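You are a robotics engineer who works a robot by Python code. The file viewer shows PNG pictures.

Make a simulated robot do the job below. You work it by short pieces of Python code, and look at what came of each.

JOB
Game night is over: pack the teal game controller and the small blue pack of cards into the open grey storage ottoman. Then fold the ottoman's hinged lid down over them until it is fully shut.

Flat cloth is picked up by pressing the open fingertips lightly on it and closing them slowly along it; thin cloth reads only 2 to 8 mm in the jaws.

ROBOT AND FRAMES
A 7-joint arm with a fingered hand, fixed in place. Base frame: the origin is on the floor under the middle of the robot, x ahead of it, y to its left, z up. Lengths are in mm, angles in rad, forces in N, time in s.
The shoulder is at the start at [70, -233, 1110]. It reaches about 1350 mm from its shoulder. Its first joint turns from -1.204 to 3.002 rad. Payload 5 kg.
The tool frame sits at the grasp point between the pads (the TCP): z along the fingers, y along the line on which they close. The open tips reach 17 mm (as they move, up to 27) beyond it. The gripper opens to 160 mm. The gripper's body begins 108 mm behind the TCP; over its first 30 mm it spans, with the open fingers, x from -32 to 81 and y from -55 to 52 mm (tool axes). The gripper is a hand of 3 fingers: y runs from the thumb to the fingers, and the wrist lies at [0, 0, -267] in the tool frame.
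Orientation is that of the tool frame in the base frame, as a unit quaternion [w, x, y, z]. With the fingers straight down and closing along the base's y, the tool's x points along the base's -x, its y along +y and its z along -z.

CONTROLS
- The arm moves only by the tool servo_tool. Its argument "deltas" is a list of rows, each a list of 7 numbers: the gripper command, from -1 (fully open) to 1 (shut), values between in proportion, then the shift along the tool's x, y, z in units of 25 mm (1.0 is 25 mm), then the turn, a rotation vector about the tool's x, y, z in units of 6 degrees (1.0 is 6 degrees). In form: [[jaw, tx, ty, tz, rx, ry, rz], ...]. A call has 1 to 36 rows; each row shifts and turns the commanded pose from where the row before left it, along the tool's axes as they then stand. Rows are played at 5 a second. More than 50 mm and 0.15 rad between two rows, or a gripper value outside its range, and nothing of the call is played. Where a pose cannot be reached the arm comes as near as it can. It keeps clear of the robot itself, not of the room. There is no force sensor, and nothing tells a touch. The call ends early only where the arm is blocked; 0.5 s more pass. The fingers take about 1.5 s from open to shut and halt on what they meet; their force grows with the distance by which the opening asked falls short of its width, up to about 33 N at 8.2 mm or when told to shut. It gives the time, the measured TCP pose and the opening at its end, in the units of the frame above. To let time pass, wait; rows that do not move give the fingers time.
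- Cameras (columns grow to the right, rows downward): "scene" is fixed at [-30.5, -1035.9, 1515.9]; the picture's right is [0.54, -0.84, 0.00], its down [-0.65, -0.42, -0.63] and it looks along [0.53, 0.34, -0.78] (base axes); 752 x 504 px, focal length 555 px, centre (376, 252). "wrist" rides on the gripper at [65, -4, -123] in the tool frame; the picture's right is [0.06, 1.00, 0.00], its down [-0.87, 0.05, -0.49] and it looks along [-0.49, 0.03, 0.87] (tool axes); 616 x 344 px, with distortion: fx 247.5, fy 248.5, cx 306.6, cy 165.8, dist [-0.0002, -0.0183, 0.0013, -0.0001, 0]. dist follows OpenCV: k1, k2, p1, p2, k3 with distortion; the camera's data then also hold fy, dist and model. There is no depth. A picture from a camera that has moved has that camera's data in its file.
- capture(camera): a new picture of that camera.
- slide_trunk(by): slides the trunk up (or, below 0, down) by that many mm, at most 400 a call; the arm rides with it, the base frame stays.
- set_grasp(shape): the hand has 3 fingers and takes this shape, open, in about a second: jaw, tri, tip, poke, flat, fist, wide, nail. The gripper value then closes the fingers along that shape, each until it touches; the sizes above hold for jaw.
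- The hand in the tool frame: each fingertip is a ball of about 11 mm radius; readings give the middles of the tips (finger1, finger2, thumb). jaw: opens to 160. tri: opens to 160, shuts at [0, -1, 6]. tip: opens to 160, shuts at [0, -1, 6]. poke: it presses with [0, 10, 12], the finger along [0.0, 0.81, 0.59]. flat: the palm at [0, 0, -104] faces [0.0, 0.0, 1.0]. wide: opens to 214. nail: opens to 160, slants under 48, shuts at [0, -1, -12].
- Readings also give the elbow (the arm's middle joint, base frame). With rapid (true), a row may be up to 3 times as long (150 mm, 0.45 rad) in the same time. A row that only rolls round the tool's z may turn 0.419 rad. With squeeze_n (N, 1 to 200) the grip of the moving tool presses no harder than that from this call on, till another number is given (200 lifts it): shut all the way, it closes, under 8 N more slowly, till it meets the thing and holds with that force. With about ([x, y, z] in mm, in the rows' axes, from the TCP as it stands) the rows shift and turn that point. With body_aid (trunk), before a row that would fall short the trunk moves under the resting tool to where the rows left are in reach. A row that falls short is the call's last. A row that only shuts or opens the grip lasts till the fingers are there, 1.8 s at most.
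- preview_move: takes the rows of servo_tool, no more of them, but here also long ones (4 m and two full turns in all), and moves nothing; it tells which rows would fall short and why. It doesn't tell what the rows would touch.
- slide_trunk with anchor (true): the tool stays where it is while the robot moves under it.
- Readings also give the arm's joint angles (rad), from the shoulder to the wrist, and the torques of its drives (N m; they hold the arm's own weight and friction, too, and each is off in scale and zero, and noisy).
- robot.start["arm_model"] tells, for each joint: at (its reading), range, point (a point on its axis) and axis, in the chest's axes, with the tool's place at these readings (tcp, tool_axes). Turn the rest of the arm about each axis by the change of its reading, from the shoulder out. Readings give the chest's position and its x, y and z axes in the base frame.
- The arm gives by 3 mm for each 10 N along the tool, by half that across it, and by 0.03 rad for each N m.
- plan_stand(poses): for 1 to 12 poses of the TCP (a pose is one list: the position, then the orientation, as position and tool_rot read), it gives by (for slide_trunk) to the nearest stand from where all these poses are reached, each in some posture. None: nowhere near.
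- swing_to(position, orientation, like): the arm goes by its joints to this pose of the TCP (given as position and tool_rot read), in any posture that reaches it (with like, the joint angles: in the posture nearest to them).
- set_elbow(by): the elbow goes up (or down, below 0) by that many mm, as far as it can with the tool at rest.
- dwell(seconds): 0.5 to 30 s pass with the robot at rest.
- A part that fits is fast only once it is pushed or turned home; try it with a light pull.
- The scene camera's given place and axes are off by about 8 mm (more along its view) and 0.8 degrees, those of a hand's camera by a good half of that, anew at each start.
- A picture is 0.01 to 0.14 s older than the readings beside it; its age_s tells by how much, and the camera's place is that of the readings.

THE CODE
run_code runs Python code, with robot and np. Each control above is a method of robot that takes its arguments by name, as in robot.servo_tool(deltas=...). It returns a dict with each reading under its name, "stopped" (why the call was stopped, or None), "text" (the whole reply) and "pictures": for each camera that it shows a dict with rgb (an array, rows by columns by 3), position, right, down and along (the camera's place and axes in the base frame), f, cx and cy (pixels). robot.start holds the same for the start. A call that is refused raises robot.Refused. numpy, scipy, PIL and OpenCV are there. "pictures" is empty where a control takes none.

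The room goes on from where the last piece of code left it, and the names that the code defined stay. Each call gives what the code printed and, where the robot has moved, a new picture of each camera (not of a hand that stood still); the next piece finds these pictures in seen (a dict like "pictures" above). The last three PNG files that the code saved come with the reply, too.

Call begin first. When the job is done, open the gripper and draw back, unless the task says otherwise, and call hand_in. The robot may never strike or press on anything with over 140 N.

Request:
begin()

```text
The code runs in /workdir/runs/start0.
time_s: 0.0
position: [466.3, -652.3, 1051.3]
tool_rot: [-0.001, 0.0, 1.0, 0.001]
finger_gap: 159.7
shape: jaw
fingertips: [[15.1, 90.1, 6.9], [-14.6, 89.5, 7.6], [0.3, -91.2, 5.1]]
joint angles: [0.234, 2.208, -0.134, 2.033, -1.395, 0.607, 0.396]
joint torques: [10.06, 56.36, 20.46, -15.47, 0.5, -0.09, 0.05]
elbow: [30.4, -691.0, 1438.7]
trunk travel left (down, up): [-500.0, 440.0]
chest position: [1.9, -7.0, 1109.6]
chest axes: [[1.0, 0.0, -0.0016], [0.0, 1.0, 0.0058], [0.0016, -0.0058, 1.0]]
at 0 s; pictures: scene, wrist
```

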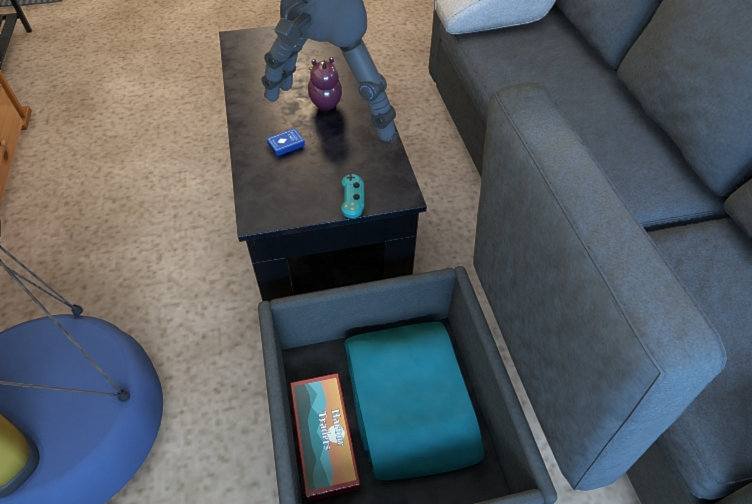

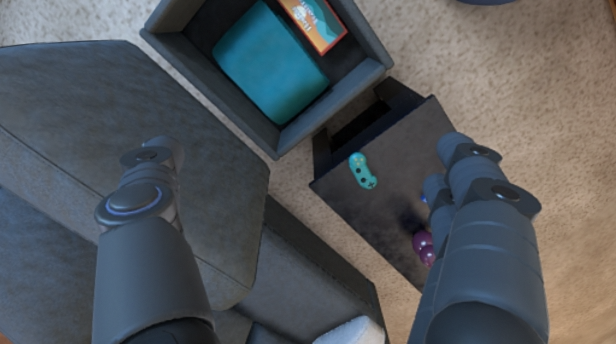

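```python
import numpy as np, cv2
from PIL import Image
s=robot.start
for k,v in s.items():
    if k!='pictures': print(k, v)
for c,p in s['pictures'].items():
    print(c,{k:v for k,v in p.items() if k!='rgb'})
Image.fromarray(s['pictures']['scene']['rgb']).resize((1504,1008),Image.LANCZOS).save('scene0.png')
Image.fromarray(s['pictures']['wrist']['rgb']).resize((1540,860),Image.LANCZOS).save('wrist0.png')
```

```text
stopped None
text time_s: 0.0
position: [466.3, -652.3, 1051.3]
tool_rot: [-0.001, 0.0, 1.0, 0.001]
finger_gap: 159.7
shape: jaw
fingertips: [[15.1, 90.1, 6.9], [-14.6, 89.5, 7.6], [0.3, -91.2, 5.1]]
joint angles: [0.234, 2.208, -0.134, 2.033, -1.395, 0.607, 0.396]
joint torques: [10.06, 56.36, 20.46, -15.47, 0.5, -0.09, 0.05]
elbow: [30.4, -691.0, 1438.7]
trunk travel left (down, up): [-500.0, 440.0]
chest position: [1.9, -7.0, 1109.6]
chest axes: [[1.0, 0.0, -0.0016], [0.0, 1.0, 0.0058], [0.0016, -0.0058, 1.0]]
time_s 0.0
position [466.3, -652.3, 1051.3]
tool_rot [-0.001, 0.0, 1.0, 0.001]
finger_gap 159.7
shape jaw
fingertips [[15.1, 90.1, 6.9], [-14.6, 89.5, 7.6], [0.3, -91.2, 5.1]]
joint angles [0.234, 2.208, -0.134, 2.033, -1.395, 0.607, 0.396]
joint torques [10.06, 56.36, 20.46, -15.47, 0.5, -0.09, 0.05]
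elbow [30.4, -691.0, 1438.7]
trunk travel left (down, up) [-500.0, 440.0]
chest position [1.9, -7.0, 1109.6]
chest axes [[1.0, 0.0, -0.0016], [0.0, 1.0, 0.0058], [0.0016, -0.0058, 1.0]]
arm_model {'at': [0.23422, 2.20784, -0.13404, 2.03244, -1.39399, 0.6065, 0.39636], 'range': [[-1.15192, 2.96706], [-0.40143, 2.56563], [-2.56563, 2.56563], [0.03491, 2.51327], [-1.46608, 1.46608], [-2.00713, 2.00713], [-3.00197, 3.00197]], 'point': [[68.2, -138.9, 1.5], [68.2, -226.8, 2.0], [44.8, -361.7, 100.2], [27.4, -679.4, 334.1], [441.0, -586.3, 294.3], [461.9, -636.7, 217.4], [462.1, -637.3, 162.4]], 'axis': [[0.0, -1.0, 0.0058], [-0.9723, -0.0013, -0.2337], [-0.139, -0.8006, 0.5829], [-0.0562, 0.5941, 0.8025], [0.316, -0.7518, 0.5787], [0.9225, 0.3861, -0.0021], [0.0022, -0.0106, -0.9999]], 'slides': [False, False, False, False, False, False, False], 'tcp': [462.5, -639.5, -49.3], 'tool_axes': [[-1.0, -0.0001, -0.0022], [0.0, 0.9999, -0.0106], [0.0022, -0.0106, -0.9999]]}
scene {'position': array([  -30.5, -1035.9,  1515.9]), 'right': array([ 0.5425, -0.84  ,  0.    ]), 'down': array([-0.6515, -0.4208, -0.6313]), 'along': array([ 0.5303,  0.3425, -0.7756]), 'f': 554.6, 'cx': 376.0, 'cy': 252.0, 'age_s': 0.108}
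wrist {'position': array([ 401. , -655.7, 1173.5]), 'right': array([-0.0634,  0.998 ,  0.0013]), 'down': array([0.8694, 0.0546, 0.4912]), 'along': array([ 0.4901,  0.0323, -0.871 ]), 'f': 247.5, 'cx': 306.6, 'cy': 165.8, 'fy': 248.5, 'dist': array([-0.0002, -0.0183,  0.0013, -0.0001,  0.    ]), 'model': 'radial', 'age_s': 0.106}
at 0 s; pictures: scene0.png, wrist0.png
```

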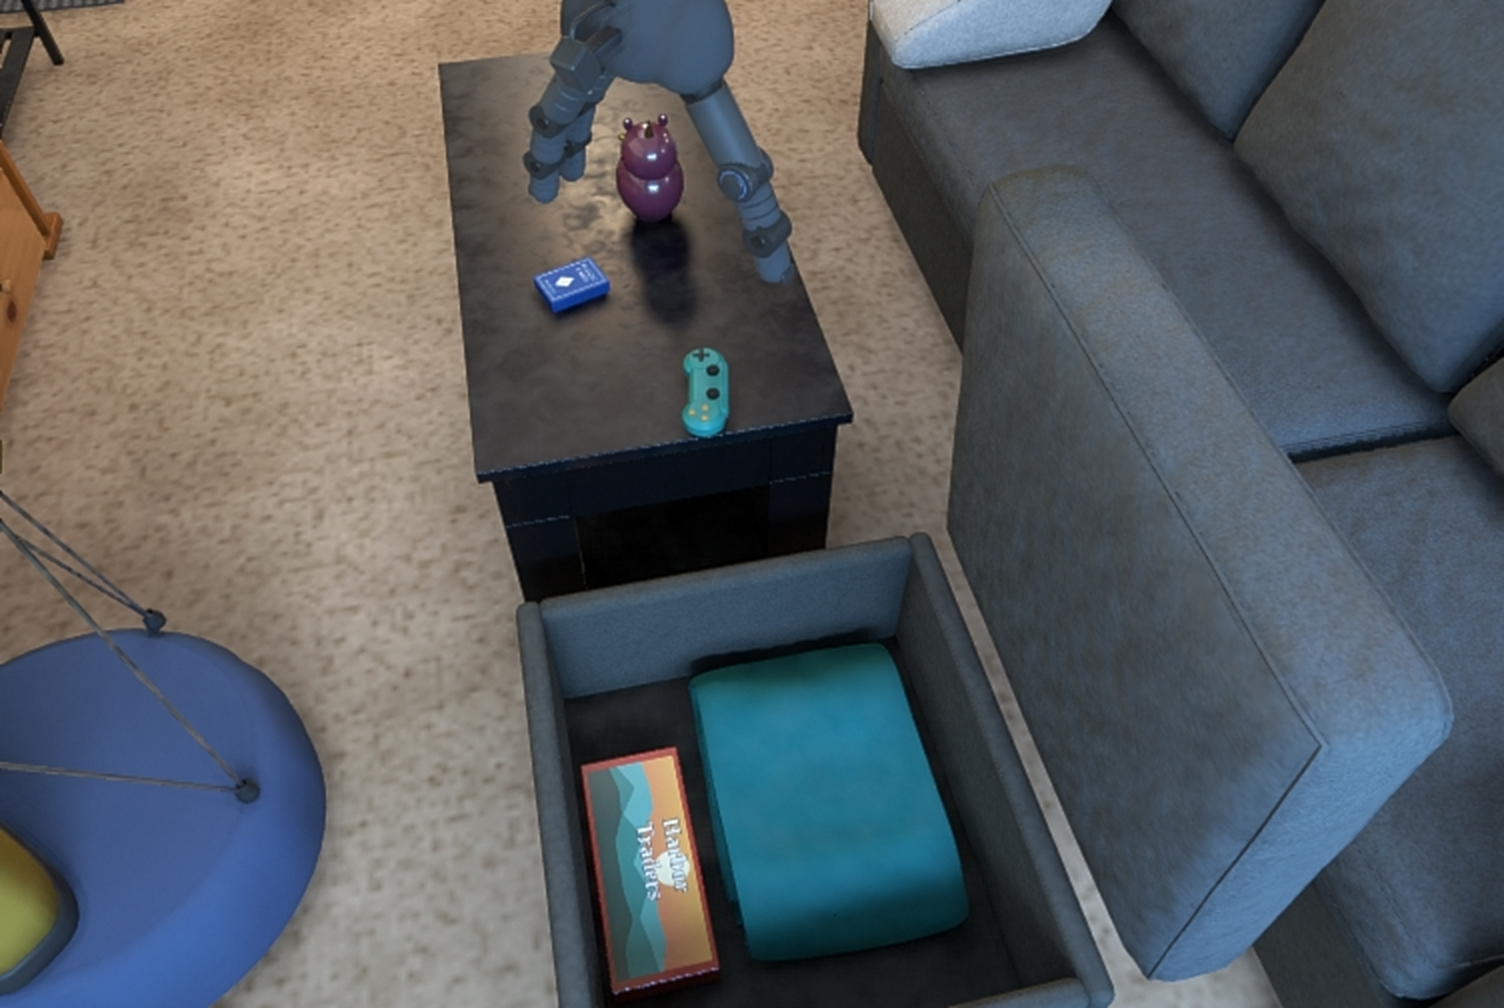

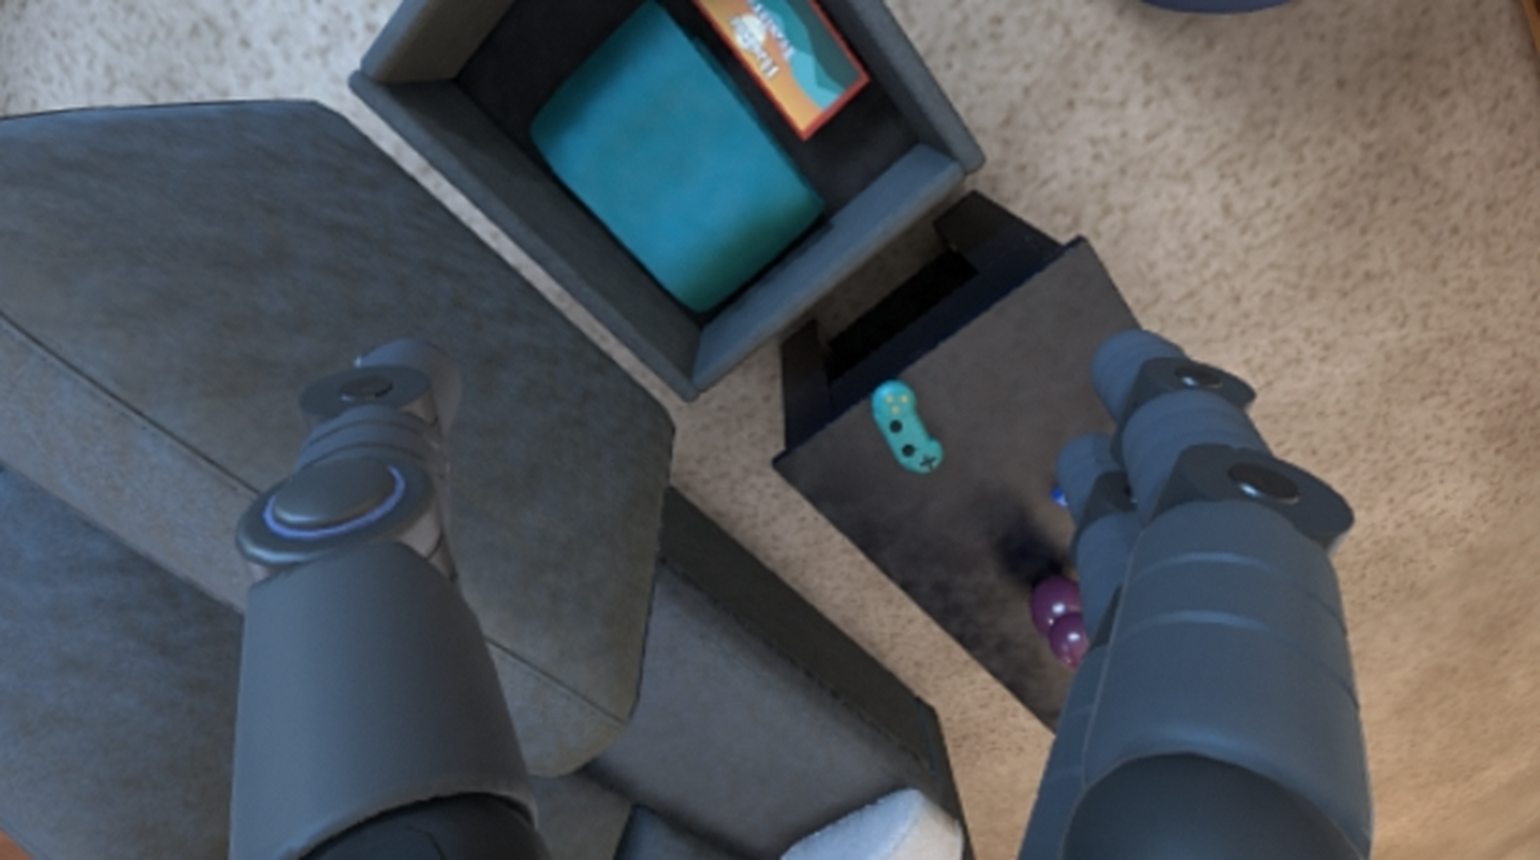

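```python
from scipy.spatial.transform import Rotation as Rot
np.set_printoptions(precision=1,suppress=True,linewidth=150)
def ray(p,u,v):
    f=p['f'];fy=p.get('fy',f)
    if 'dist' in p:
        K=np.array([[f,0,p['cx']],[0,fy,p['cy']],[0,0,1.]])
        x,y=cv2.undistortPoints(np.array([[[u,v]]],float),K,np.array(p['dist'],float))[0,0]
    else:
        x=(u-p['cx'])/f;y=(v-p['cy'])/fy
    d=np.array(p['right'])*x+np.array(p['down'])*y+np.array(p['along'])
    return np.array(p['position'],float),d/np.linalg.norm(d)
def proj(p,X):
    X=np.atleast_2d(np.array(X,float))-np.array(p['position'])
    c=np.stack([X@p['right'],X@p['down'],X@p['along']],1)
    f=p['f'];fy=p.get('fy',f)
    K=np.array([[f,0,p['cx']],[0,fy,p['cy']],[0,0,1.]])
    uv,_=cv2.projectPoints(c,np.zeros(3),np.zeros(3),K,np.array(p.get('dist',np.zeros(5)),float))
    return uv[:,0]
def tri(*obs):
    A=np.zeros((3,3));b=np.zeros(3);rs=[]
    for p,u,v in obs:
        o,d=ray(p,u,v);M=np.eye(3)-np.outer(d,d);A+=M;b+=M@o;rs.append((o,M))
    X=np.linalg.solve(A,b)
    return X,[round(float(np.linalg.norm(M@(X-o))),1) for o,M in rs]
def onz(p,u,v,z):
    o,d=ray(p,u,v);return o+d*(z-o[2])/d[2]
S0=s['pictures']['scene'];W0=s['pictures']['wrist']
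def t2(a,b): return tri((S0,(a[0]+.5)/2-.5,(a[1]+.5)/2-.5),(W0,(b[0]+.5)/2.5-.5,(b[1]+.5)/2.5-.5))
for n,a,b in [('table near-left',(477,474),(1084,237)),('table near-right',(852,414),(775,459)),('ctrl dpad',(701,354),(927,461)),('ctrl btn',(705,413),(897,400)),
 ('rim far-left',(519,606),(985,160)),('rim far-right',(927,535),(692,398)),('rim near-right',(1112,1000),(352,80)),('box far-left',(582,766),(868,78)),('box far-right',(677,748),(806,139)),
 ('lid seam top far',(992,185),(625,722)),('lid bottom far',(948,525),(675,425)),('lid bottom near',(1148,976),(318,101)),('blanket far right',(885,646),(700,311)),('blanket far left',(692,680),(823,205)),('blanket near right',(968,915),(533,130)),('floor far right',(897,636),(700,325)),('floor far left',(565,697),(920,145))]:
    print(n,*t2(a,b))
```

```text
table near-left [ 536.2 -283.4  484.5] [12.5, 12.5]
table near-right [ 837.  -619.1  517.2] [3.7, 3.7]
ctrl dpad [ 775.7 -445.8  584.6] [5.0, 5.0]
ctrl btn [ 722.  -484.1  547.6] [2.2, 2.2]
rim far-left [ 480.6 -363.2  333.3] [10.6, 10.6]
rim far-right [ 846.3 -741.9  347.9] [3.3, 3.3]
rim near-right [  444.9 -1170.7   304.1] [0.2, 0.2]
box far-left [ 400.3 -503.3  175.5] [9.2, 9.2]
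box far-right [ 488.4 -587.2  170.6] [4.8, 4.8]
lid seam top far [ 851.7 -736.6  879.2] [7.7, 7.7]
lid bottom far [ 880.4 -762.5  356.4] [5.8, 5.8]
lid bottom near [  466.5 -1187.1   354.9] [0.1, 0.1]
blanket far right [ 763.3 -743.8  188.7] [0.1, 0.1]
blanket far left [ 576.4 -552.8  189.6] [6.3, 6.3]
blanket near right [  506.7 -1004.2   143.4] [0.6, 0.6]
floor far right [ 795.9 -745.8  172. ] [1.3, 1.3]
floor far left [ 485.4 -401.3  130.8] [11.2, 11.2]
at 0 s; pictures: none, as the robot has not moved
```

```python
state={'r':s,'jaw':-1.0}
def Rq(q): return Rot.from_quat([q[1],q[2],q[3],q[0]])
def qR(R):
    q=R.as_quat(); return [float(q[3]),float(q[0]),float(q[1]),float(q[2])]
def cur():
    r=state['r']; return np.array(r['position'],float),Rq(r['tool_rot'])
def mkrows(p0,R0,p1,R1,jaw,step=30,astep=0.1):
    p1=np.array(p1,float)
    rv=(R0.inv()*R1).as_rotvec()
    n=int(max(1,np.ceil(np.linalg.norm(p1-p0)/step),np.ceil(np.linalg.norm(rv)/astep)))
    rows=[];R=R0
    for i in range(n):
        d=R.inv().apply((p1-p0)/n)/25
        rows.append([float(jaw),*map(float,d),*map(float,rv/n/np.deg2rad(6))])
        R=R*Rot.from_rotvec(rv/n)
    return rows
def show(r):
    print('t',r['time_s'],'pos',r['position'],'rot',r['tool_rot'],'gap',r['finger_gap'],'stopped',r['stopped'])
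    print('   q',r['joint angles'],'elbow',r['elbow'],'tau',r['joint torques'])
def play(rows,**kw):
    for i in range(0,len(rows),36):
        r=robot.servo_tool(deltas=rows[i:i+36],**kw);state['r']=r
        if r['stopped']: print('STOPPED',r['text']);break
    return r
def goto(p,R=None,jaw=None,step=30,astep=0.1,quiet=False,**kw):
    p0,R0=cur()
    if R is None:R=R0
    if jaw is None: jaw=state['jaw']
    state['jaw']=jaw
    r=play(mkrows(p0,R0,p,R,jaw,step,astep),**kw)
    if not quiet: show(r)
    return r
def prev(p,R=None):
    p0,R0=cur()
    if R is None:R=R0
    return robot.preview_move(deltas=mkrows(p0,R0,p,R,state['jaw'],45,0.14)[:36])['text']
R_down=Rq([0,0,1,0])
def Rz(deg): return Rot.from_euler('z',deg,degrees=True)
def snap(cam='wrist',name=None,k=2.5):
    r=robot.capture(camera=cam);p=r['pictures'][cam]
    if name:
        im=Image.fromarray(p['rgb']);im.resize((int(im.width*k),int(im.height*k)),Image.LANCZOS).save(name+'.png')
    return p
print(prev([560,-330,1000],R_down))
r=goto([560,-330,1000],R_down)
print(r['text'])
W1=snap('wrist','w1');S1=snap('scene','s1',2)
```

```text
every row is in reach
fingertips at the last pose, as now bent (base frame): [[544.0, -238.0, 993.0], [574.0, -238.0, 993.0], [559.0, -420.0, 996.0]]
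t 3.5 pos [559.3, -328.1, 997.9] rot [0.001, 0.0, 1.0, -0.002] gap 159.8 stopped None
   q [-0.353, 2.381, 0.562, 2.267, -1.082, 0.583, 1.223] elbow [246.2, -604.7, 1490.1] tau [22.19, 33.52, 17.15, -15.66, 0.57, -0.08, 0.0]
time_s: 3.5
position: [559.3, -328.1, 997.9]
tool_rot: [0.001, 0.0, 1.0, -0.002]
finger_gap: 159.8
shape: jaw
fingertips: [[15.3, 90.1, 5.5], [-16.1, 89.9, 5.9], [0.3, -91.2, 5.1]]
joint angles: [-0.353, 2.381, 0.562, 2.267, -1.082, 0.583, 1.223]
joint torques: [22.19, 33.52, 17.15, -15.66, 0.57, -0.08, 0.0]
elbow: [246.2, -604.7, 1490.1]
joints allow a turn about the tool's z of: [1.745, -4.189]
trunk travel left (down, up): [-500.0, 440.0]
chest position: [3.5, -5.1, 1108.6]
chest axes: [[1.0, 0.0002, -0.0029], [-0.0002, 1.0, 0.0045], [0.0029, -0.0045, 1.0]]
at 4 s; pictures: scene, wrist, w1.png, s1.png
```

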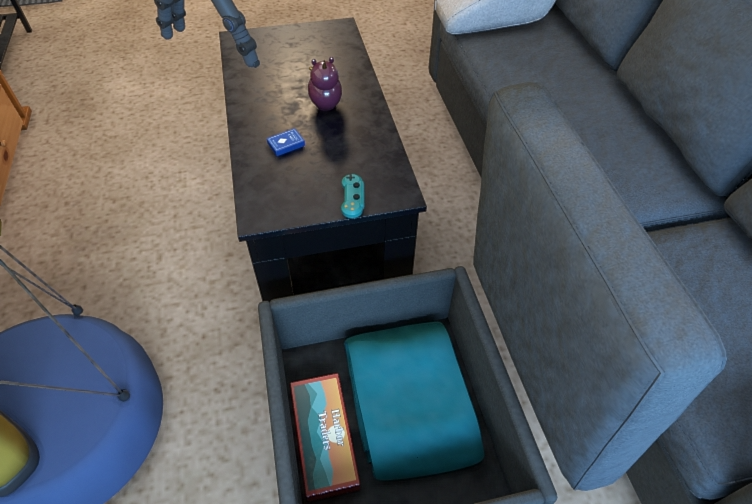

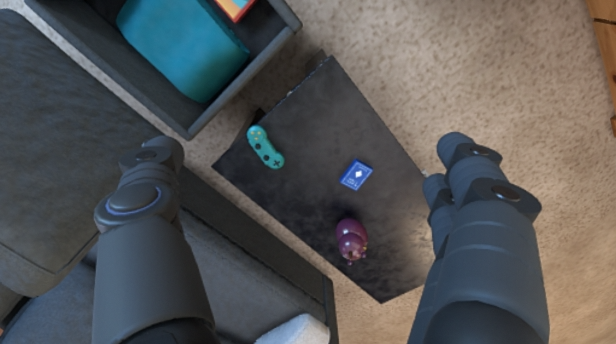

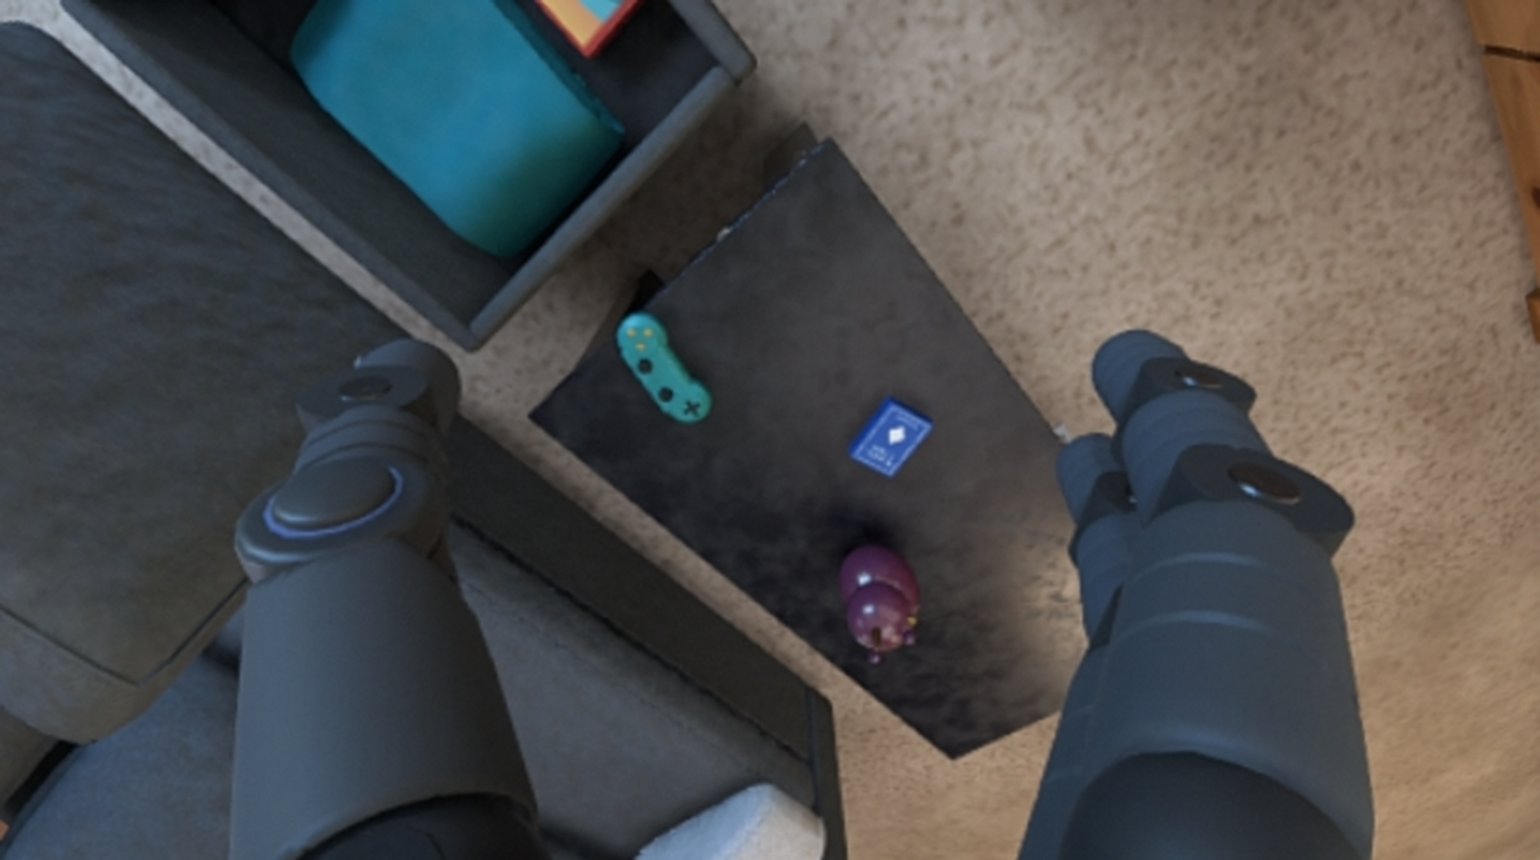

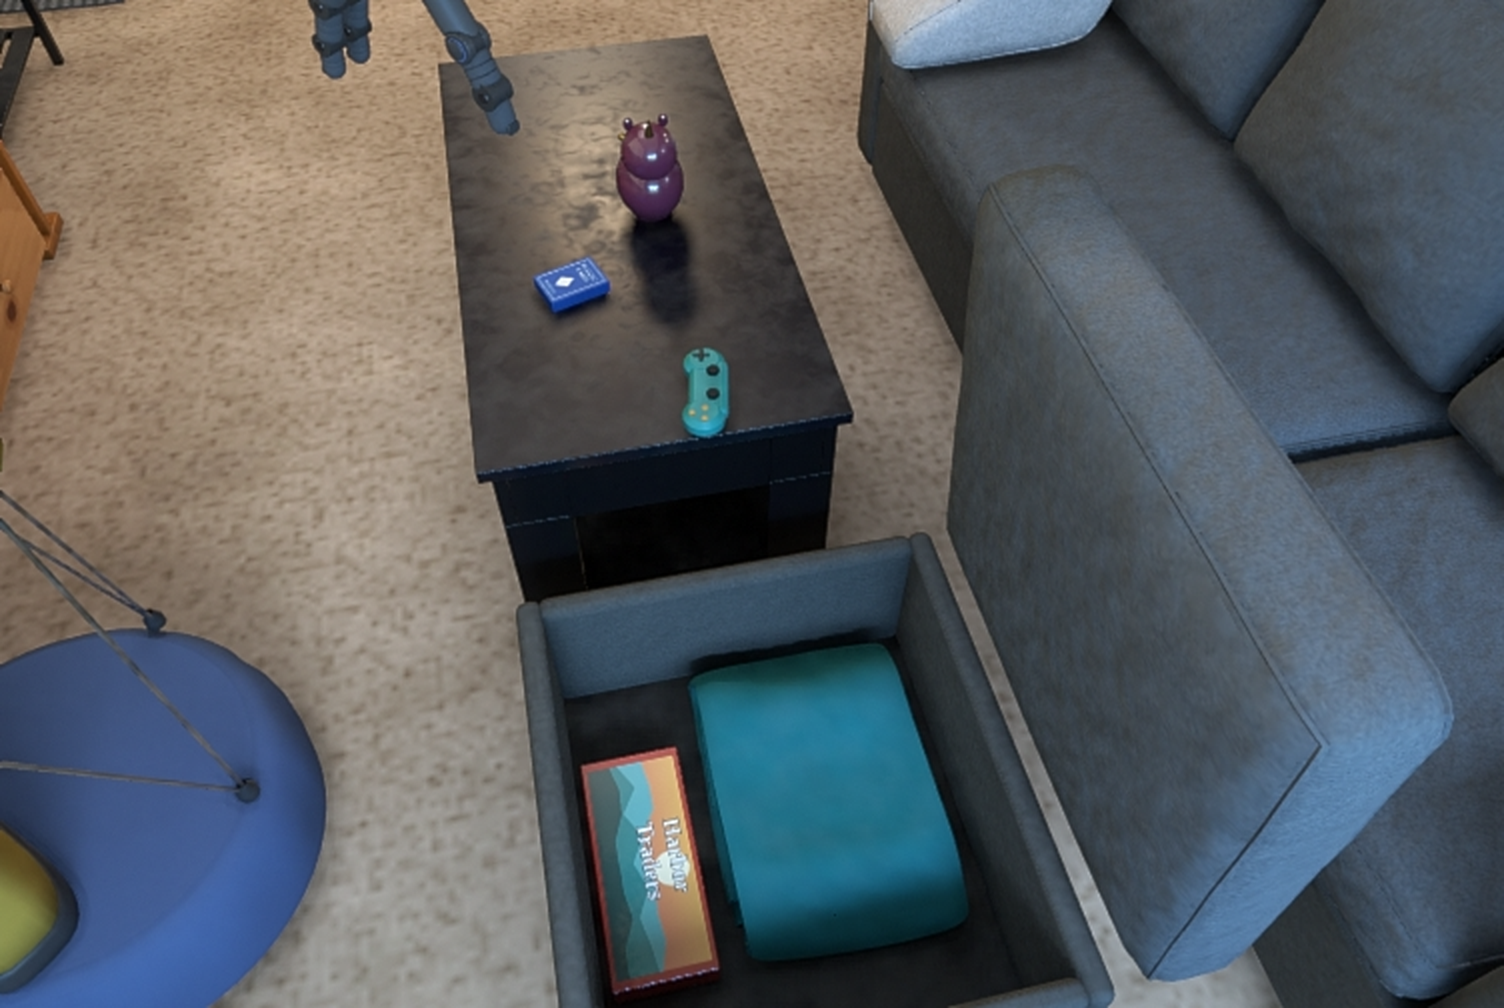

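```python
def ob(p,xy,k=None):
    if k is None: k=2.5 if 'dist' in p else 2
    return (p,(xy[0]+.5)/k-.5,(xy[1]+.5)/k-.5)
pts={
'table near-left':[(S0,(477,474)),(W0,(1084,237)),(W1,(831,139))],
'table near-right':[(S0,(852,414)),(W0,(775,459)),(W1,(529,414))],
'table far-right':[(S0,(707,36)),(W1,(953,759))],
'dpad':[(S0,(701,354)),(W0,(927,461)),(W1,(692,408))],
'btn':[(S0,(705,413)),(W0,(897,400)),(W1,(640,336))],
'stick1':[(S0,(712,370)),(W0,(908,450)),(W1,(666,395))],
'stick2':[(S0,(712,393)),(W0,(895,427)),(W1,(645,366))],
'diamond':[(S0,(565,282)),(W1,(897,436))],
'rim far-left':[(S0,(519,606)),(W0,(985,160)),(W1,(755,62))],
'rim far-right':[(S0,(927,535)),(W0,(692,398)),(W1,(470,349))],
'box far-right':[(S0,(677,748)),(W0,(806,139)),(W1,(587,55))],
'lid seam top far':[(S0,(992,185)),(W0,(625,722)),(W1,(138,684))],
}
for n,l in pts.items():
    print(n,*tri(*[ob(*o) for o in l]), '| wrist only', *(tri(*[ob(*o) for o in l[1:]]) if len(l)>2 else ''))
```

```text
table near-left [ 549.7 -264.7  455.2] [13.9, 13.7, 5.5] | wrist only [ 557.4 -259.8  415.6] [1.5, 1.5]
table near-right [ 880.3 -604.1  461.7] [8.6, 13.4, 6.0] | wrist only [ 900.  -612.5  423.8] [4.7, 4.7]
table far-right [1481.4   38.7  518. ] [13.0, 13.0] | wrist only
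dpad [ 841.  -401.4  497.9] [10.7, 15.5, 5.4] | wrist only [ 867.9 -401.   450.5] [1.0, 1.0]
btn [ 759.5 -458.3  489.6] [7.6, 11.6, 4.6] | wrist only [ 773.8 -460.2  454.7] [1.8, 1.8]
stick1 [ 824.8 -430.3  498.5] [10.2, 14.7, 5.3] | wrist only [ 849.4 -432.   454.5] [1.2, 1.2]
stick2 [ 791.1 -453.   497.4] [9.9, 14.3, 5.1] | wrist only [ 812.8 -456.1  455.2] [0.3, 0.3]
diamond [ 851.1 -159.3  515.7] [3.5, 3.5] | wrist only
rim far-left [ 490.  -347.8  302.1] [11.1, 13.2, 4.2] | wrist only [ 493.7 -346.1  256.2] [0.7, 0.7]
rim far-right [ 871.  -737.   309.1] [7.0, 9.8, 5.3] | wrist only [ 885.8 -748.4  272.6] [2.2, 2.2]
box far-right [ 495.4 -580.8  144.8] [5.6, 8.4, 3.8] | wrist only [ 497.6 -586.8  108.5] [0.3, 0.3]
lid seam top far [ 874.6 -733.5  861.4] [10.4, 9.7, 4.9] | wrist only [ 886.7 -744.2  847.7] [1.1, 1.1]
at 4 s; pictures: none, as the robot has not moved
```

```python
for c in [(890,397),(933,424),(891,477),(850,452),(897,436)]: print(onz(*ob(W1,c),442))
r=goto([760,-430,720],Rz(32)*R_down)
W2=snap('wrist','w2')
r=goto([820,-160,720],Rz(32)*R_down)
W3=snap('wrist','w3')
```

```text
[ 843.3 -157.3  442. ]
[878.2 -96.8 442. ]
[ 962.4 -137.   442. ]
[ 926.5 -196.6  442. ]
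[ 898.7 -139.5  442. ]
t 6.5 pos [759.3, -430.0, 721.9] rot [0.001, -0.276, 0.961, 0.0] gap 159.8 stopped None
   q [-0.934, 2.436, 0.452, 1.791, -0.826, 0.319, 0.38] elbow [442.3, -581.5, 1339.0] tau [36.98, 22.62, 18.72, -11.03, 0.54, -0.02, 0.1]
t 9.2 pos [799.2, -251.5, 720.4] rot [0.001, -0.276, 0.961, 0.001] gap 159.8 stopped None
   q [-1.148, 2.56, 0.831, 1.737, -1.023, 0.262, 0.539] elbow [525.2, -518.5, 1285.2] tau [41.64, 9.77, 21.06, -9.08, 0.46, -0.25, -0.2]
at 9 s; pictures: scene, wrist, w2.png, w3.png
```

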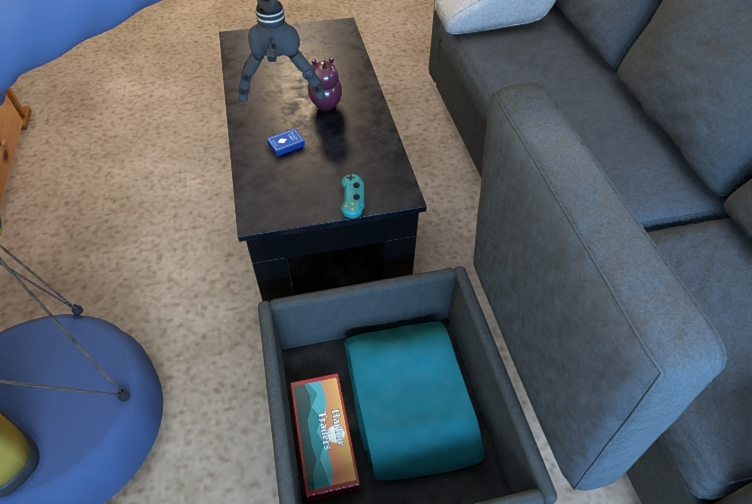

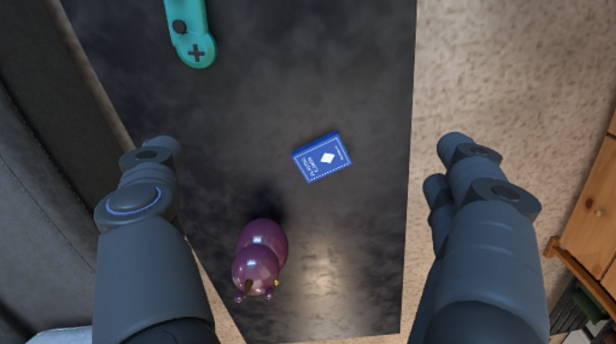

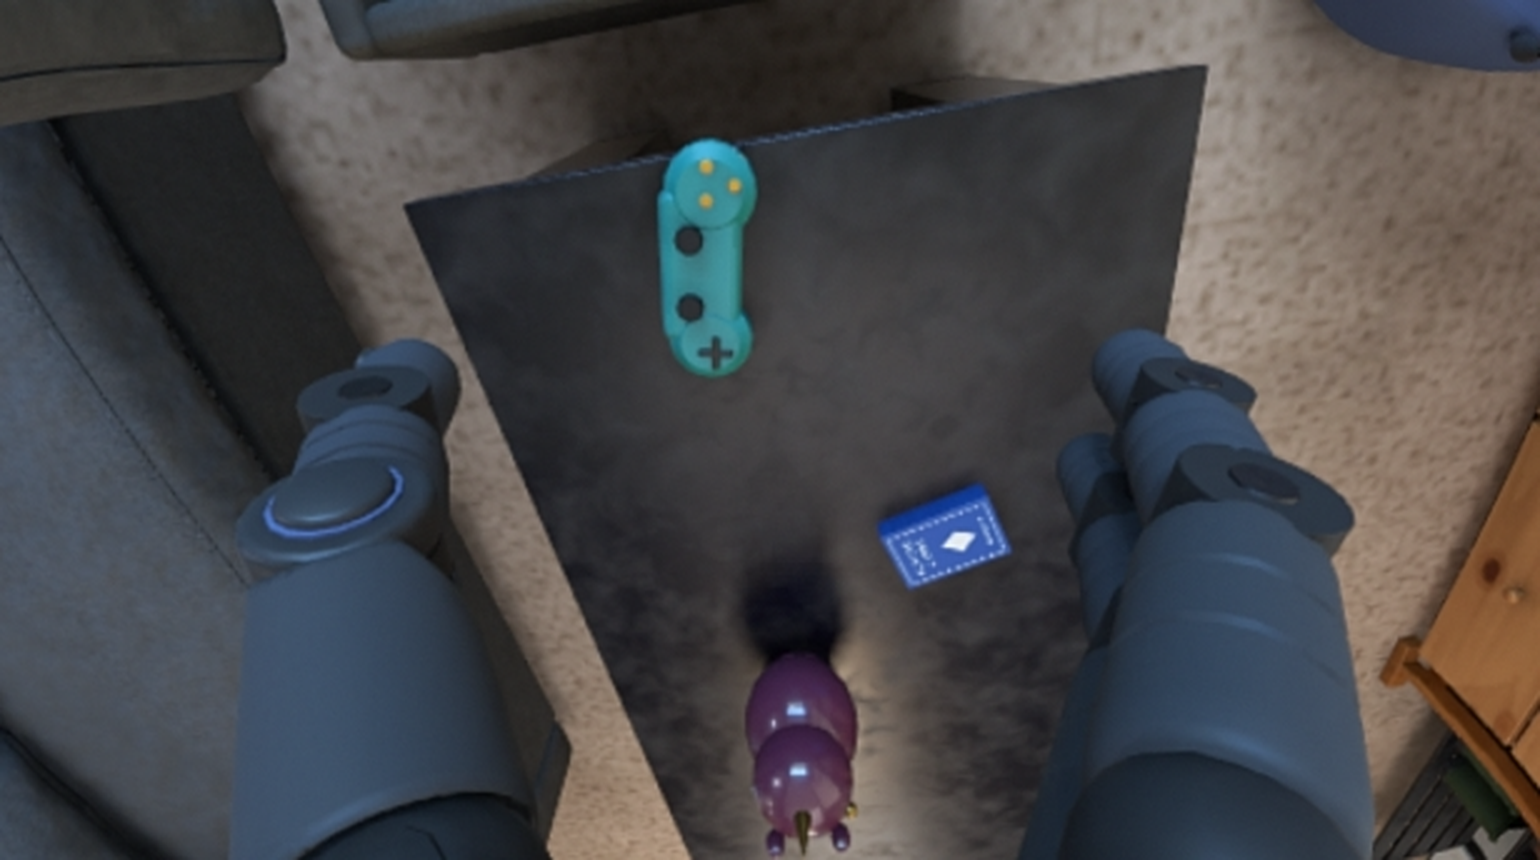

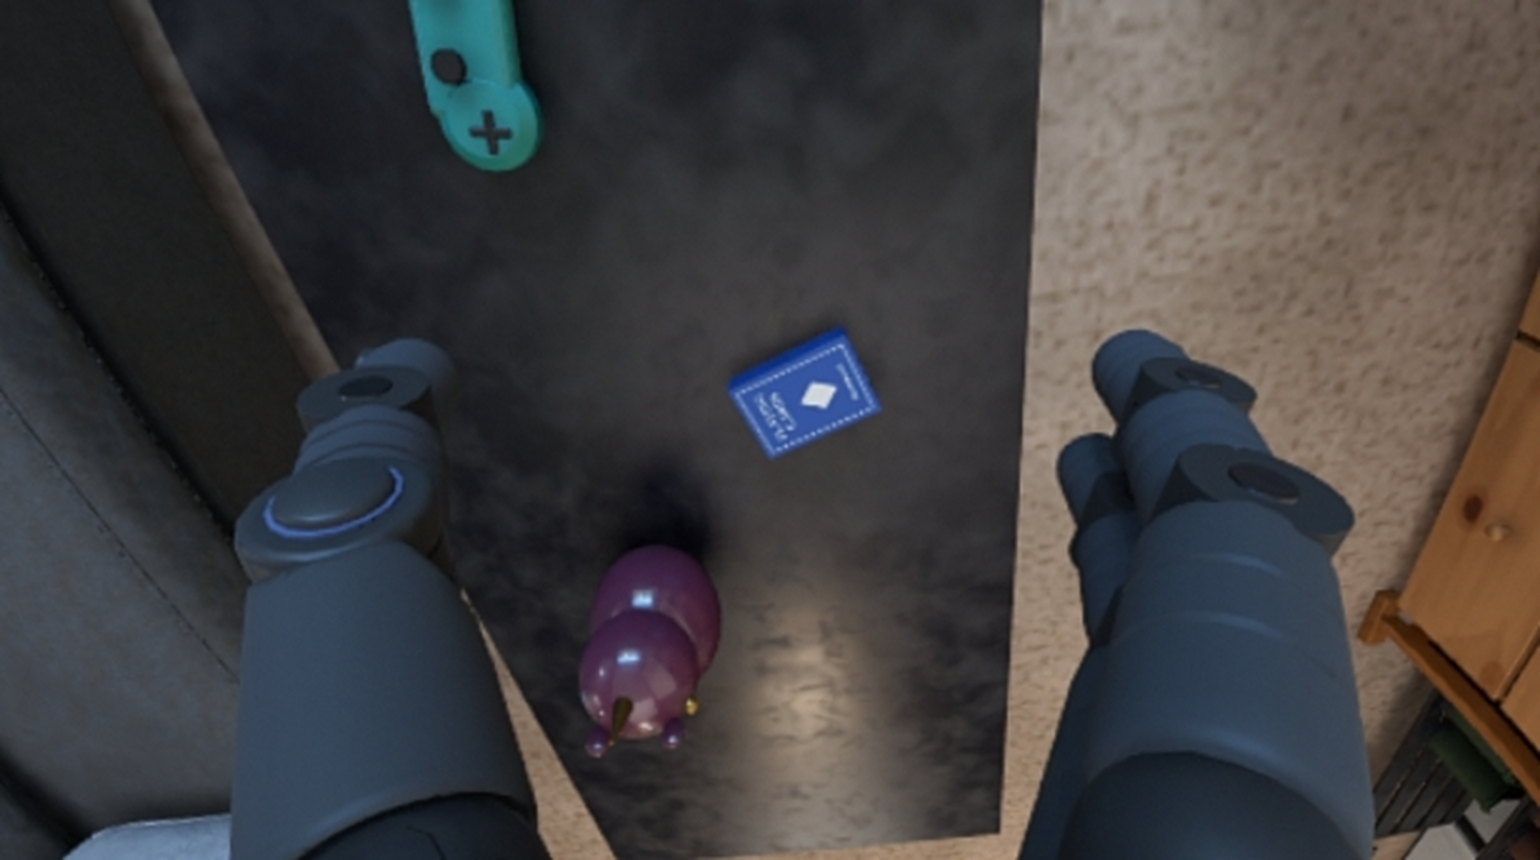

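```python
print(r['text'])
pts['table near-left'].append((W2,(1207,65)))
pts['table near-right'].append((W2,(405,205)))
pts['dpad']+= [(W2,(715,352)),(W3,(490,132))]
pts['btn']+= [(W2,(715,184))]
pts['stick1']+= [(W2,(690,307)),(W3,(448,67))]
pts['stick2']+= [(W2,(688,240))]
pts['diamond']+= [(W2,(958,541)),(W3,(819,395))]
pts['table far-left']=[(S0,(439,64)),(W3,(1000,833))]
pts['card c1']=[(S0,(534,279)),(W1,(933,424)),(W2,(1012,551)),(W3,(882,408))]
pts['card c2']=[(S0,(590,257)),(W1,(891,477)),(W2,(910,589)),(W3,(771,459))]
pts['horn']=[(W1,(877,650)),(W2,(803,854)),(W3,(613,744))]
for n,l in pts.items():
    w=[o for o in l if 'dist' in o[0]]
    if len(w)>1: print(n,*tri(*[ob(*o) for o in w]))
```

```text
time_s: 9.2
position: [799.2, -251.5, 720.4]
tool_rot: [0.001, -0.276, 0.961, 0.001]
finger_gap: 159.8
shape: jaw
fingertips: [[15.3, 90.1, 5.5], [-16.1, 89.9, 5.9], [0.3, -91.2, 5.1]]
joint angles: [-1.148, 2.56, 0.831, 1.737, -1.023, 0.262, 0.539]
joint torques: [41.64, 9.77, 21.06, -9.08, 0.46, -0.25, -0.2]
elbow: [525.2, -518.5, 1285.2]
out of reach, approached as far as the arm can: row 7 (row 7: joint 1, 2 at its end (1 is at the shoulder); short by 10.0 mm and 0.0 rad)
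joints allow a turn about the tool's z of: [2.443, -3.491]
trunk travel left (down, up): [-500.0, 440.0]
chest position: [5.2, -3.3, 1108.7]
chest axes: [[1.0, 0.0001, -0.0048], [-0.0001, 1.0, 0.0039], [0.0048, -0.0039, 1.0]]
table near-left [ 555.7 -261.1  426.9] [4.2, 2.0, 3.9]
table near-right [ 906.4 -614.   419.7] [8.1, 1.9, 6.7]
dpad [ 866.6 -399.8  453.6] [2.5, 1.2, 3.6, 1.0]
btn [ 776.2 -458.8  451.3] [2.3, 2.6, 2.8]
stick1 [ 848.2 -430.9  457.2] [2.3, 1.3, 3.3, 1.0]
stick2 [ 814.  -454.6  453.8] [1.2, 1.8, 2.8]
diamond [ 891.7 -141.9  453.2] [0.8, 1.4, 2.1]
rim far-left [ 493.7 -346.1  256.2] [0.7, 0.7]
rim far-right [ 885.8 -748.4  272.6] [2.2, 2.2]
box far-right [ 497.6 -586.8  108.5] [0.3, 0.3]
lid seam top far [ 886.7 -744.2  847.7] [1.1, 1.1]
card c1 [872.3 -99.7 454.5] [1.6, 1.7, 1.9]
card c2 [ 953.9 -139.2  454.9] [1.4, 1.1, 2.1]
horn [1090.8 -160.9  615. ] [2.9, 0.7, 3.3]
at 9 s; pictures: none, as the robot has not moved
```

```python
from scipy.optimize import least_squares
def corr(p,c):
    B=np.stack([p['right'],p['down'],p['along']],1)
    U,_,Vt=np.linalg.svd(B);B=U@Vt
    B2=B@Rot.from_rotvec(c[:3]).as_matrix()
    q=dict(p);q['right'],q['down'],q['along']=B2.T;q['position']=np.array(p['position'])+B@c[3:]
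    return q
cal={'w':np.zeros(6),'s':np.zeros(6)}
def C(p): return corr(p,cal['w' if 'dist' in p else 's'])
def bundle(pts):
    names=list(pts)
    X0=np.array([tri(*[ob(*o) for o in pts[n]])[0] for n in names])
    def res(x):
        cw,cs=x[:6],x[6:12];X=x[12:].reshape(-1,3)
        out=[cw[:3]/0.006,cw[3:]/3.5,cs[:3]/0.012,cs[3:]/8]
        for n,P in zip(names,X):
            for o in pts[n]:
                p,u,v=ob(*o);q=corr(p,cw if 'dist' in p else cs)
                out.append((proj(q,P)[0]-[u,v])/0.7)
        return np.concatenate(out)
    sol=least_squares(res,np.r_[np.zeros(12),X0.ravel()],loss='soft_l1',x_scale='jac')
    cal['w']=sol.x[:6];cal['s']=sol.x[6:12]
    print('w',np.rad2deg(sol.x[:3]).round(2).tolist(),sol.x[3:6],'s',np.rad2deg(sol.x[6:9]).round(2).tolist(),sol.x[9:12],'rms',np.sqrt(np.mean(sol.fun**2)))
    return dict(zip(names,sol.x[12:].reshape(-1,3)))
def T(*l): return tri(*[(C(ob(*o)[0]),*ob(*o)[1:]) for o in l])
def Z(p,xy,z,k=None):
    p,u,v=ob(p,xy,k);return onz(C(p),u,v,z)
P=bundle(pts)
for n in P: print(n,P[n],T(*pts[n])[1])
print(prev([890,-145,520],Rz(62)*R_down))
print(robot.plan_stand(poses=[[890,-145,440]+qR(Rz(62)*R_down),[820,-430,440]+qR(Rz(32)*R_down)])['text'])
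```

```text
w [-0.37, 0.4, -0.07] [-1.6 -2.1 -2.7] s [-0.51, 0.4, 0.37] [5.1 3.7 3. ] rms 0.7834040767459924
table near-left [ 554.8 -259.7  433.9] [1.1, 3.2, 3.1, 1.4]
table near-right [ 906.7 -609.4  429.4] [0.9, 7.6, 1.7, 5.2]
table far-right [1614.3   98.2  428.7] [0.7, 0.7]
dpad [ 863.1 -396.9  463.9] [1.4, 2.1, 1.4, 0.8, 0.9]
btn [ 775.7 -456.5  459.5] [3.2, 3.2, 0.7, 0.8]
stick1 [ 845.4 -427.9  465.9] [2.1, 1.7, 1.9, 0.9, 0.7]
stick2 [ 811.2 -451.6  464. ] [2.4, 1.6, 0.8, 0.8]
diamond [ 891.  -138.6  454. ] [1.1, 2.6, 0.8, 2.1]
rim far-left [ 495.4 -343.6  272.6] [1.6, 2.6, 1.3]
rim far-right [ 894.7 -746.6  268.9] [2.9, 4.0, 1.2]
box far-right [ 502.  -583.2  105.9] [1.1, 1.7, 0.6]
lid seam top far [ 887.9 -742.6  849.8] [0.7, 0.8, 0.2]
table far-left [1260.4  450.2  430.7] [2.6, 2.6]
card c1 [871.7 -96.2 455.3] [1.4, 1.4, 1.3, 1.4]
card c2 [ 954.2 -135.4  455.4] [1.0, 1.9, 0.5, 1.5]
horn [1094.1 -155.8  615.1] [2.6, 0.5, 2.1]
would fall short: row 1, 2, 3, 4, 5, 6 (row 1: joint 1, 2 at its end (1 is at the shoulder); short by 37.0 mm and 0.087 rad; another posture of the arm reaches the last pose; with body_aid the robot looks for a place from which the rows are in reach)
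fingertips at the last pose, as now bent (base frame): [[803.0, -114.0, 516.0], [818.0, -87.0, 516.0], [971.0, -186.0, 517.0]]
by: -100.0
at 9 s; pictures: scene, wrist
```

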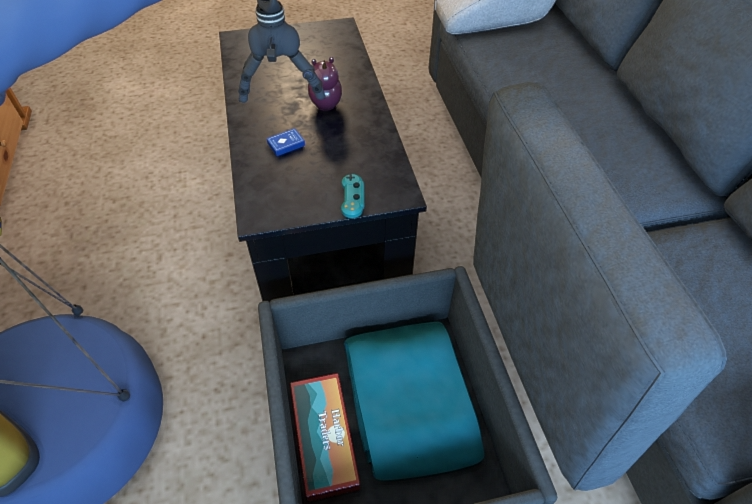

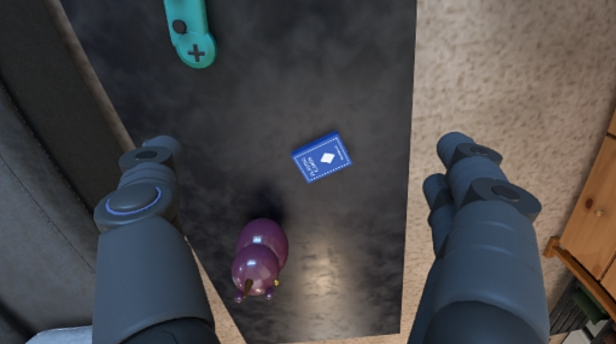

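```python
am=s['arm_model'];Q0=np.array(am['at']);AX=np.array(am['axis']);AX/=np.linalg.norm(AX,axis=1)[:,None];PT=np.array(am['point']);RNG=np.array(am['range'])
TA=Rot.from_matrix(np.array(am['tool_axes']).T).as_matrix()
def fk(q,chest=None):
    if chest is None: chest=np.array(state['r']['chest position'])
    R=np.eye(3);t=np.zeros(3);J=[]
    for i in range(7):
        J.append(R@PT[i]+t+chest)
        Ri=Rot.from_rotvec(AX[i]*(q[i]-Q0[i])).as_matrix()
        t=R@(PT[i]-Ri@PT[i])+t;R=R@Ri
    return R@np.array(am['tcp'])+t+chest,Rot.from_matrix(R@TA),np.array(J)
print(fk(state['r']['joint angles'])[0],state['r']['position'])
def ik(p,R,q0,chest=None,w=0.5):
    mid=RNG.mean(1);half=(RNG[:,1]-RNG[:,0])/2
    def res(q):
        pp,RR,_=fk(q,chest)
        return np.r_[pp-p,300*(R.inv()*RR).as_rotvec(),w*((q-mid)/half)**3]
    q0=np.clip(q0,RNG[:,0]+1e-3,RNG[:,1]-1e-3)
    sol=least_squares(res,q0,bounds=(RNG[:,0],RNG[:,1]))
    return sol.x,np.linalg.norm(sol.fun[:6])
for dz in [0,-150,-300]:
  ch=np.array([4,-4,1109+dz])
  for p,yaw in [([890,-145,440],62),([820,-430,440],32),([600,-700,200],45),([480,-480,100],45)]:
    q,e=ik(np.array(p),Rz(yaw)*R_down,state['r']['joint angles'],ch)
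    print(dz,p,q.round(2).tolist(),round(e,1),fk(q,ch)[2][3])
r=goto([520,-560,720],Rz(45)*R_down)
W4=snap('wrist','w4')
```

```text
[ 799.7 -248.1  728.4] [799.2, -251.5, 720.4]
0 [890, -145, 440] [-1.15, 2.57, 0.46, 1.83, -0.35, 0.07, 0.07] 237.8 [ 524.2 -521.7 1277.9]
0 [820, -430, 440] [-1.15, 2.57, 0.16, 1.7, -0.26, 0.15, 0.47] 123.6 [ 520.3 -530.7 1272.4]
0 [600, -700, 200] [-1.15, 1.95, -0.0, 1.72, -0.2, -0.02, -0.38] 243.7 [ 279.4 -751.3 1165.4]
0 [480, -480, 100] [-1.15, 1.66, 0.0, 1.97, -0.19, -0.21, -0.6] 333.2 [ 134.2 -790.1 1100.7]
-150 [890, -145, 440] [-1.15, 2.57, 0.64, 1.77, -0.57, 0.15, 0.08] 143.7 [ 525.6 -516.8 1132.4]
-150 [820, -430, 440] [-1.15, 2.57, 0.35, 1.59, -0.56, 0.33, 0.41] 12.9 [ 523.  -525.  1125.5]
-150 [600, -700, 200] [-1.15, 2.11, -0.0, 1.69, -0.25, 0.06, -0.23] 110.1 [ 350.9 -712.1 1047.2]
-150 [480, -480, 100] [-1.15, 1.97, 0.0, 2.02, -0.22, -0.19, -0.29] 204.2 [ 284.5 -749.  1017.7]
-300 [890, -145, 440] [-1.15, 2.57, 0.9, 1.69, -0.9, 0.26, 0.04] 81.6 [ 526.3 -511.1  989.9]
-300 [820, -430, 440] [-1.03, 2.45, 0.57, 1.62, -0.92, 0.39, 0.29] 0.0 [ 470.4 -570.5 1017.9]
-300 [600, -700, 200] [-1.11, 2.13, 0.12, 1.64, -0.51, 0.18, -0.24] 0.0 [ 358.9 -703.6  915.9]
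-300 [480, -480, 100] [-1.15, 2.24, 0.0, 2.07, -0.26, -0.19, -0.01] 71.9 [ 407.  -669.4  922. ]
t 12.4 pos [518.6, -555.5, 721.1] rot [0.003, -0.381, 0.924, 0.003] gap 159.8 stopped None
   q [-0.565, 1.796, 0.36, 2.157, -1.283, 0.037, -0.091] elbow [175.2, -778.6, 1206.8] tau [18.44, 50.13, 21.72, -3.95, 0.51, -0.1, -0.08]
at 12 s; pictures: scene, wrist, w4.png
```

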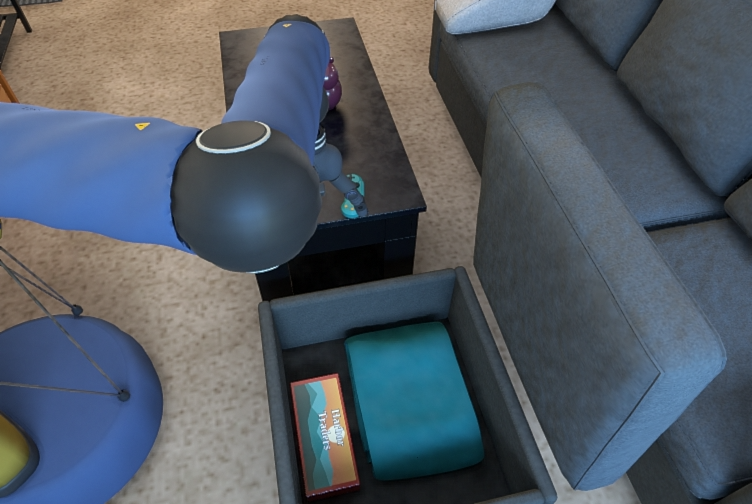

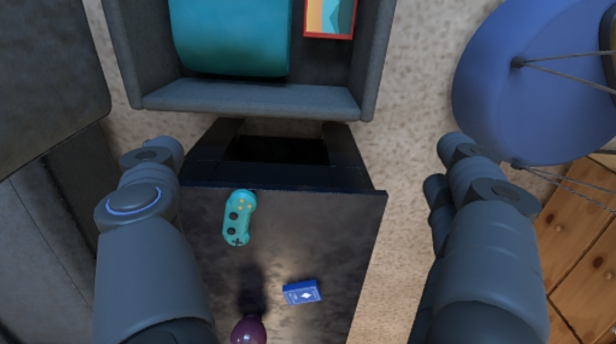

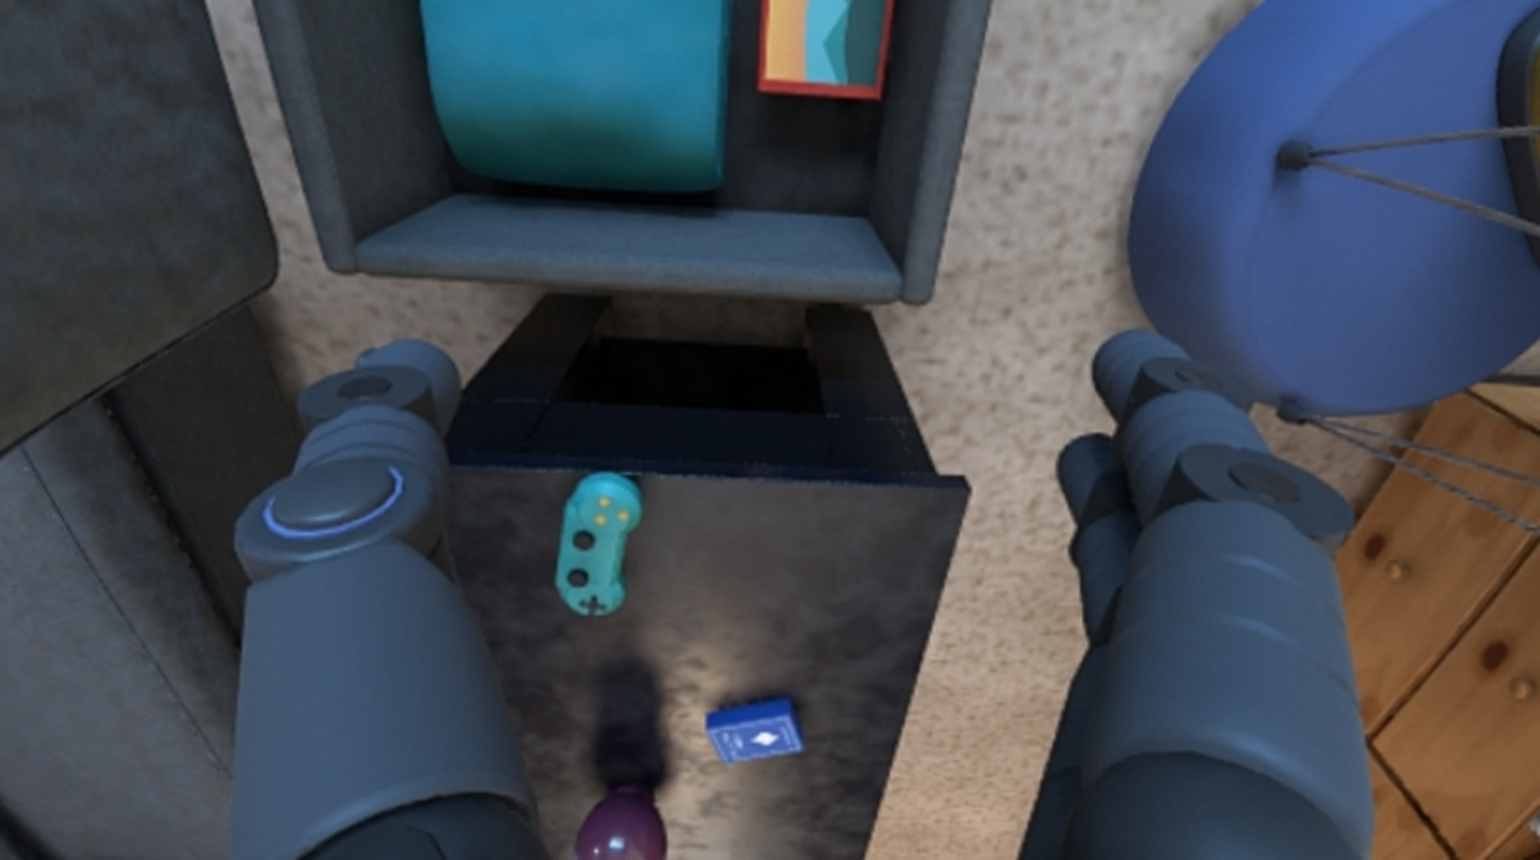

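```python
U=np.array([1,1,0])/2**.5;V=np.array([1,-1,0])/2**.5
def uvz(X): X=np.array(X,float);return np.array([X@U,X@V,X[2]])
def xyz(u,v,z): return U*u+V*v+np.array([0,0,z])
_show=show
def show(r):
    _show(r);print('   uvz',uvz(r['position']))
    for l in r['text'].split('\n'):
        if 'reach' in l or 'block' in l or 'short' in l: print('   !!',l)
r=goto(xyz(-330,800,740),Rz(45)*R_down)
W5=snap('wrist','w5')
print(prev(xyz(-250,760,800),Rz(-45)*R_down))
```

```text
t 16.4 pos [332.2, -804.1, 739.0] rot [0.001, -0.386, 0.923, -0.003] gap 159.8 stopped None
   q [-1.18, 1.182, 1.079, 1.892, -1.489, -0.187, -0.831] elbow [-90.5, -765.4, 1142.6] tau [-0.89, 27.78, 24.42, 2.67, 0.47, -0.17, -0.04]
   uvz [-333.7  803.5  739. ]
every row is in reach
fingertips at the last pose, as now bent (base frame): [[417.0, -638.0, 796.0], [438.0, -660.0, 795.0], [299.0, -777.0, 797.0]]
at 16 s; pictures: scene, wrist, w5.png
```

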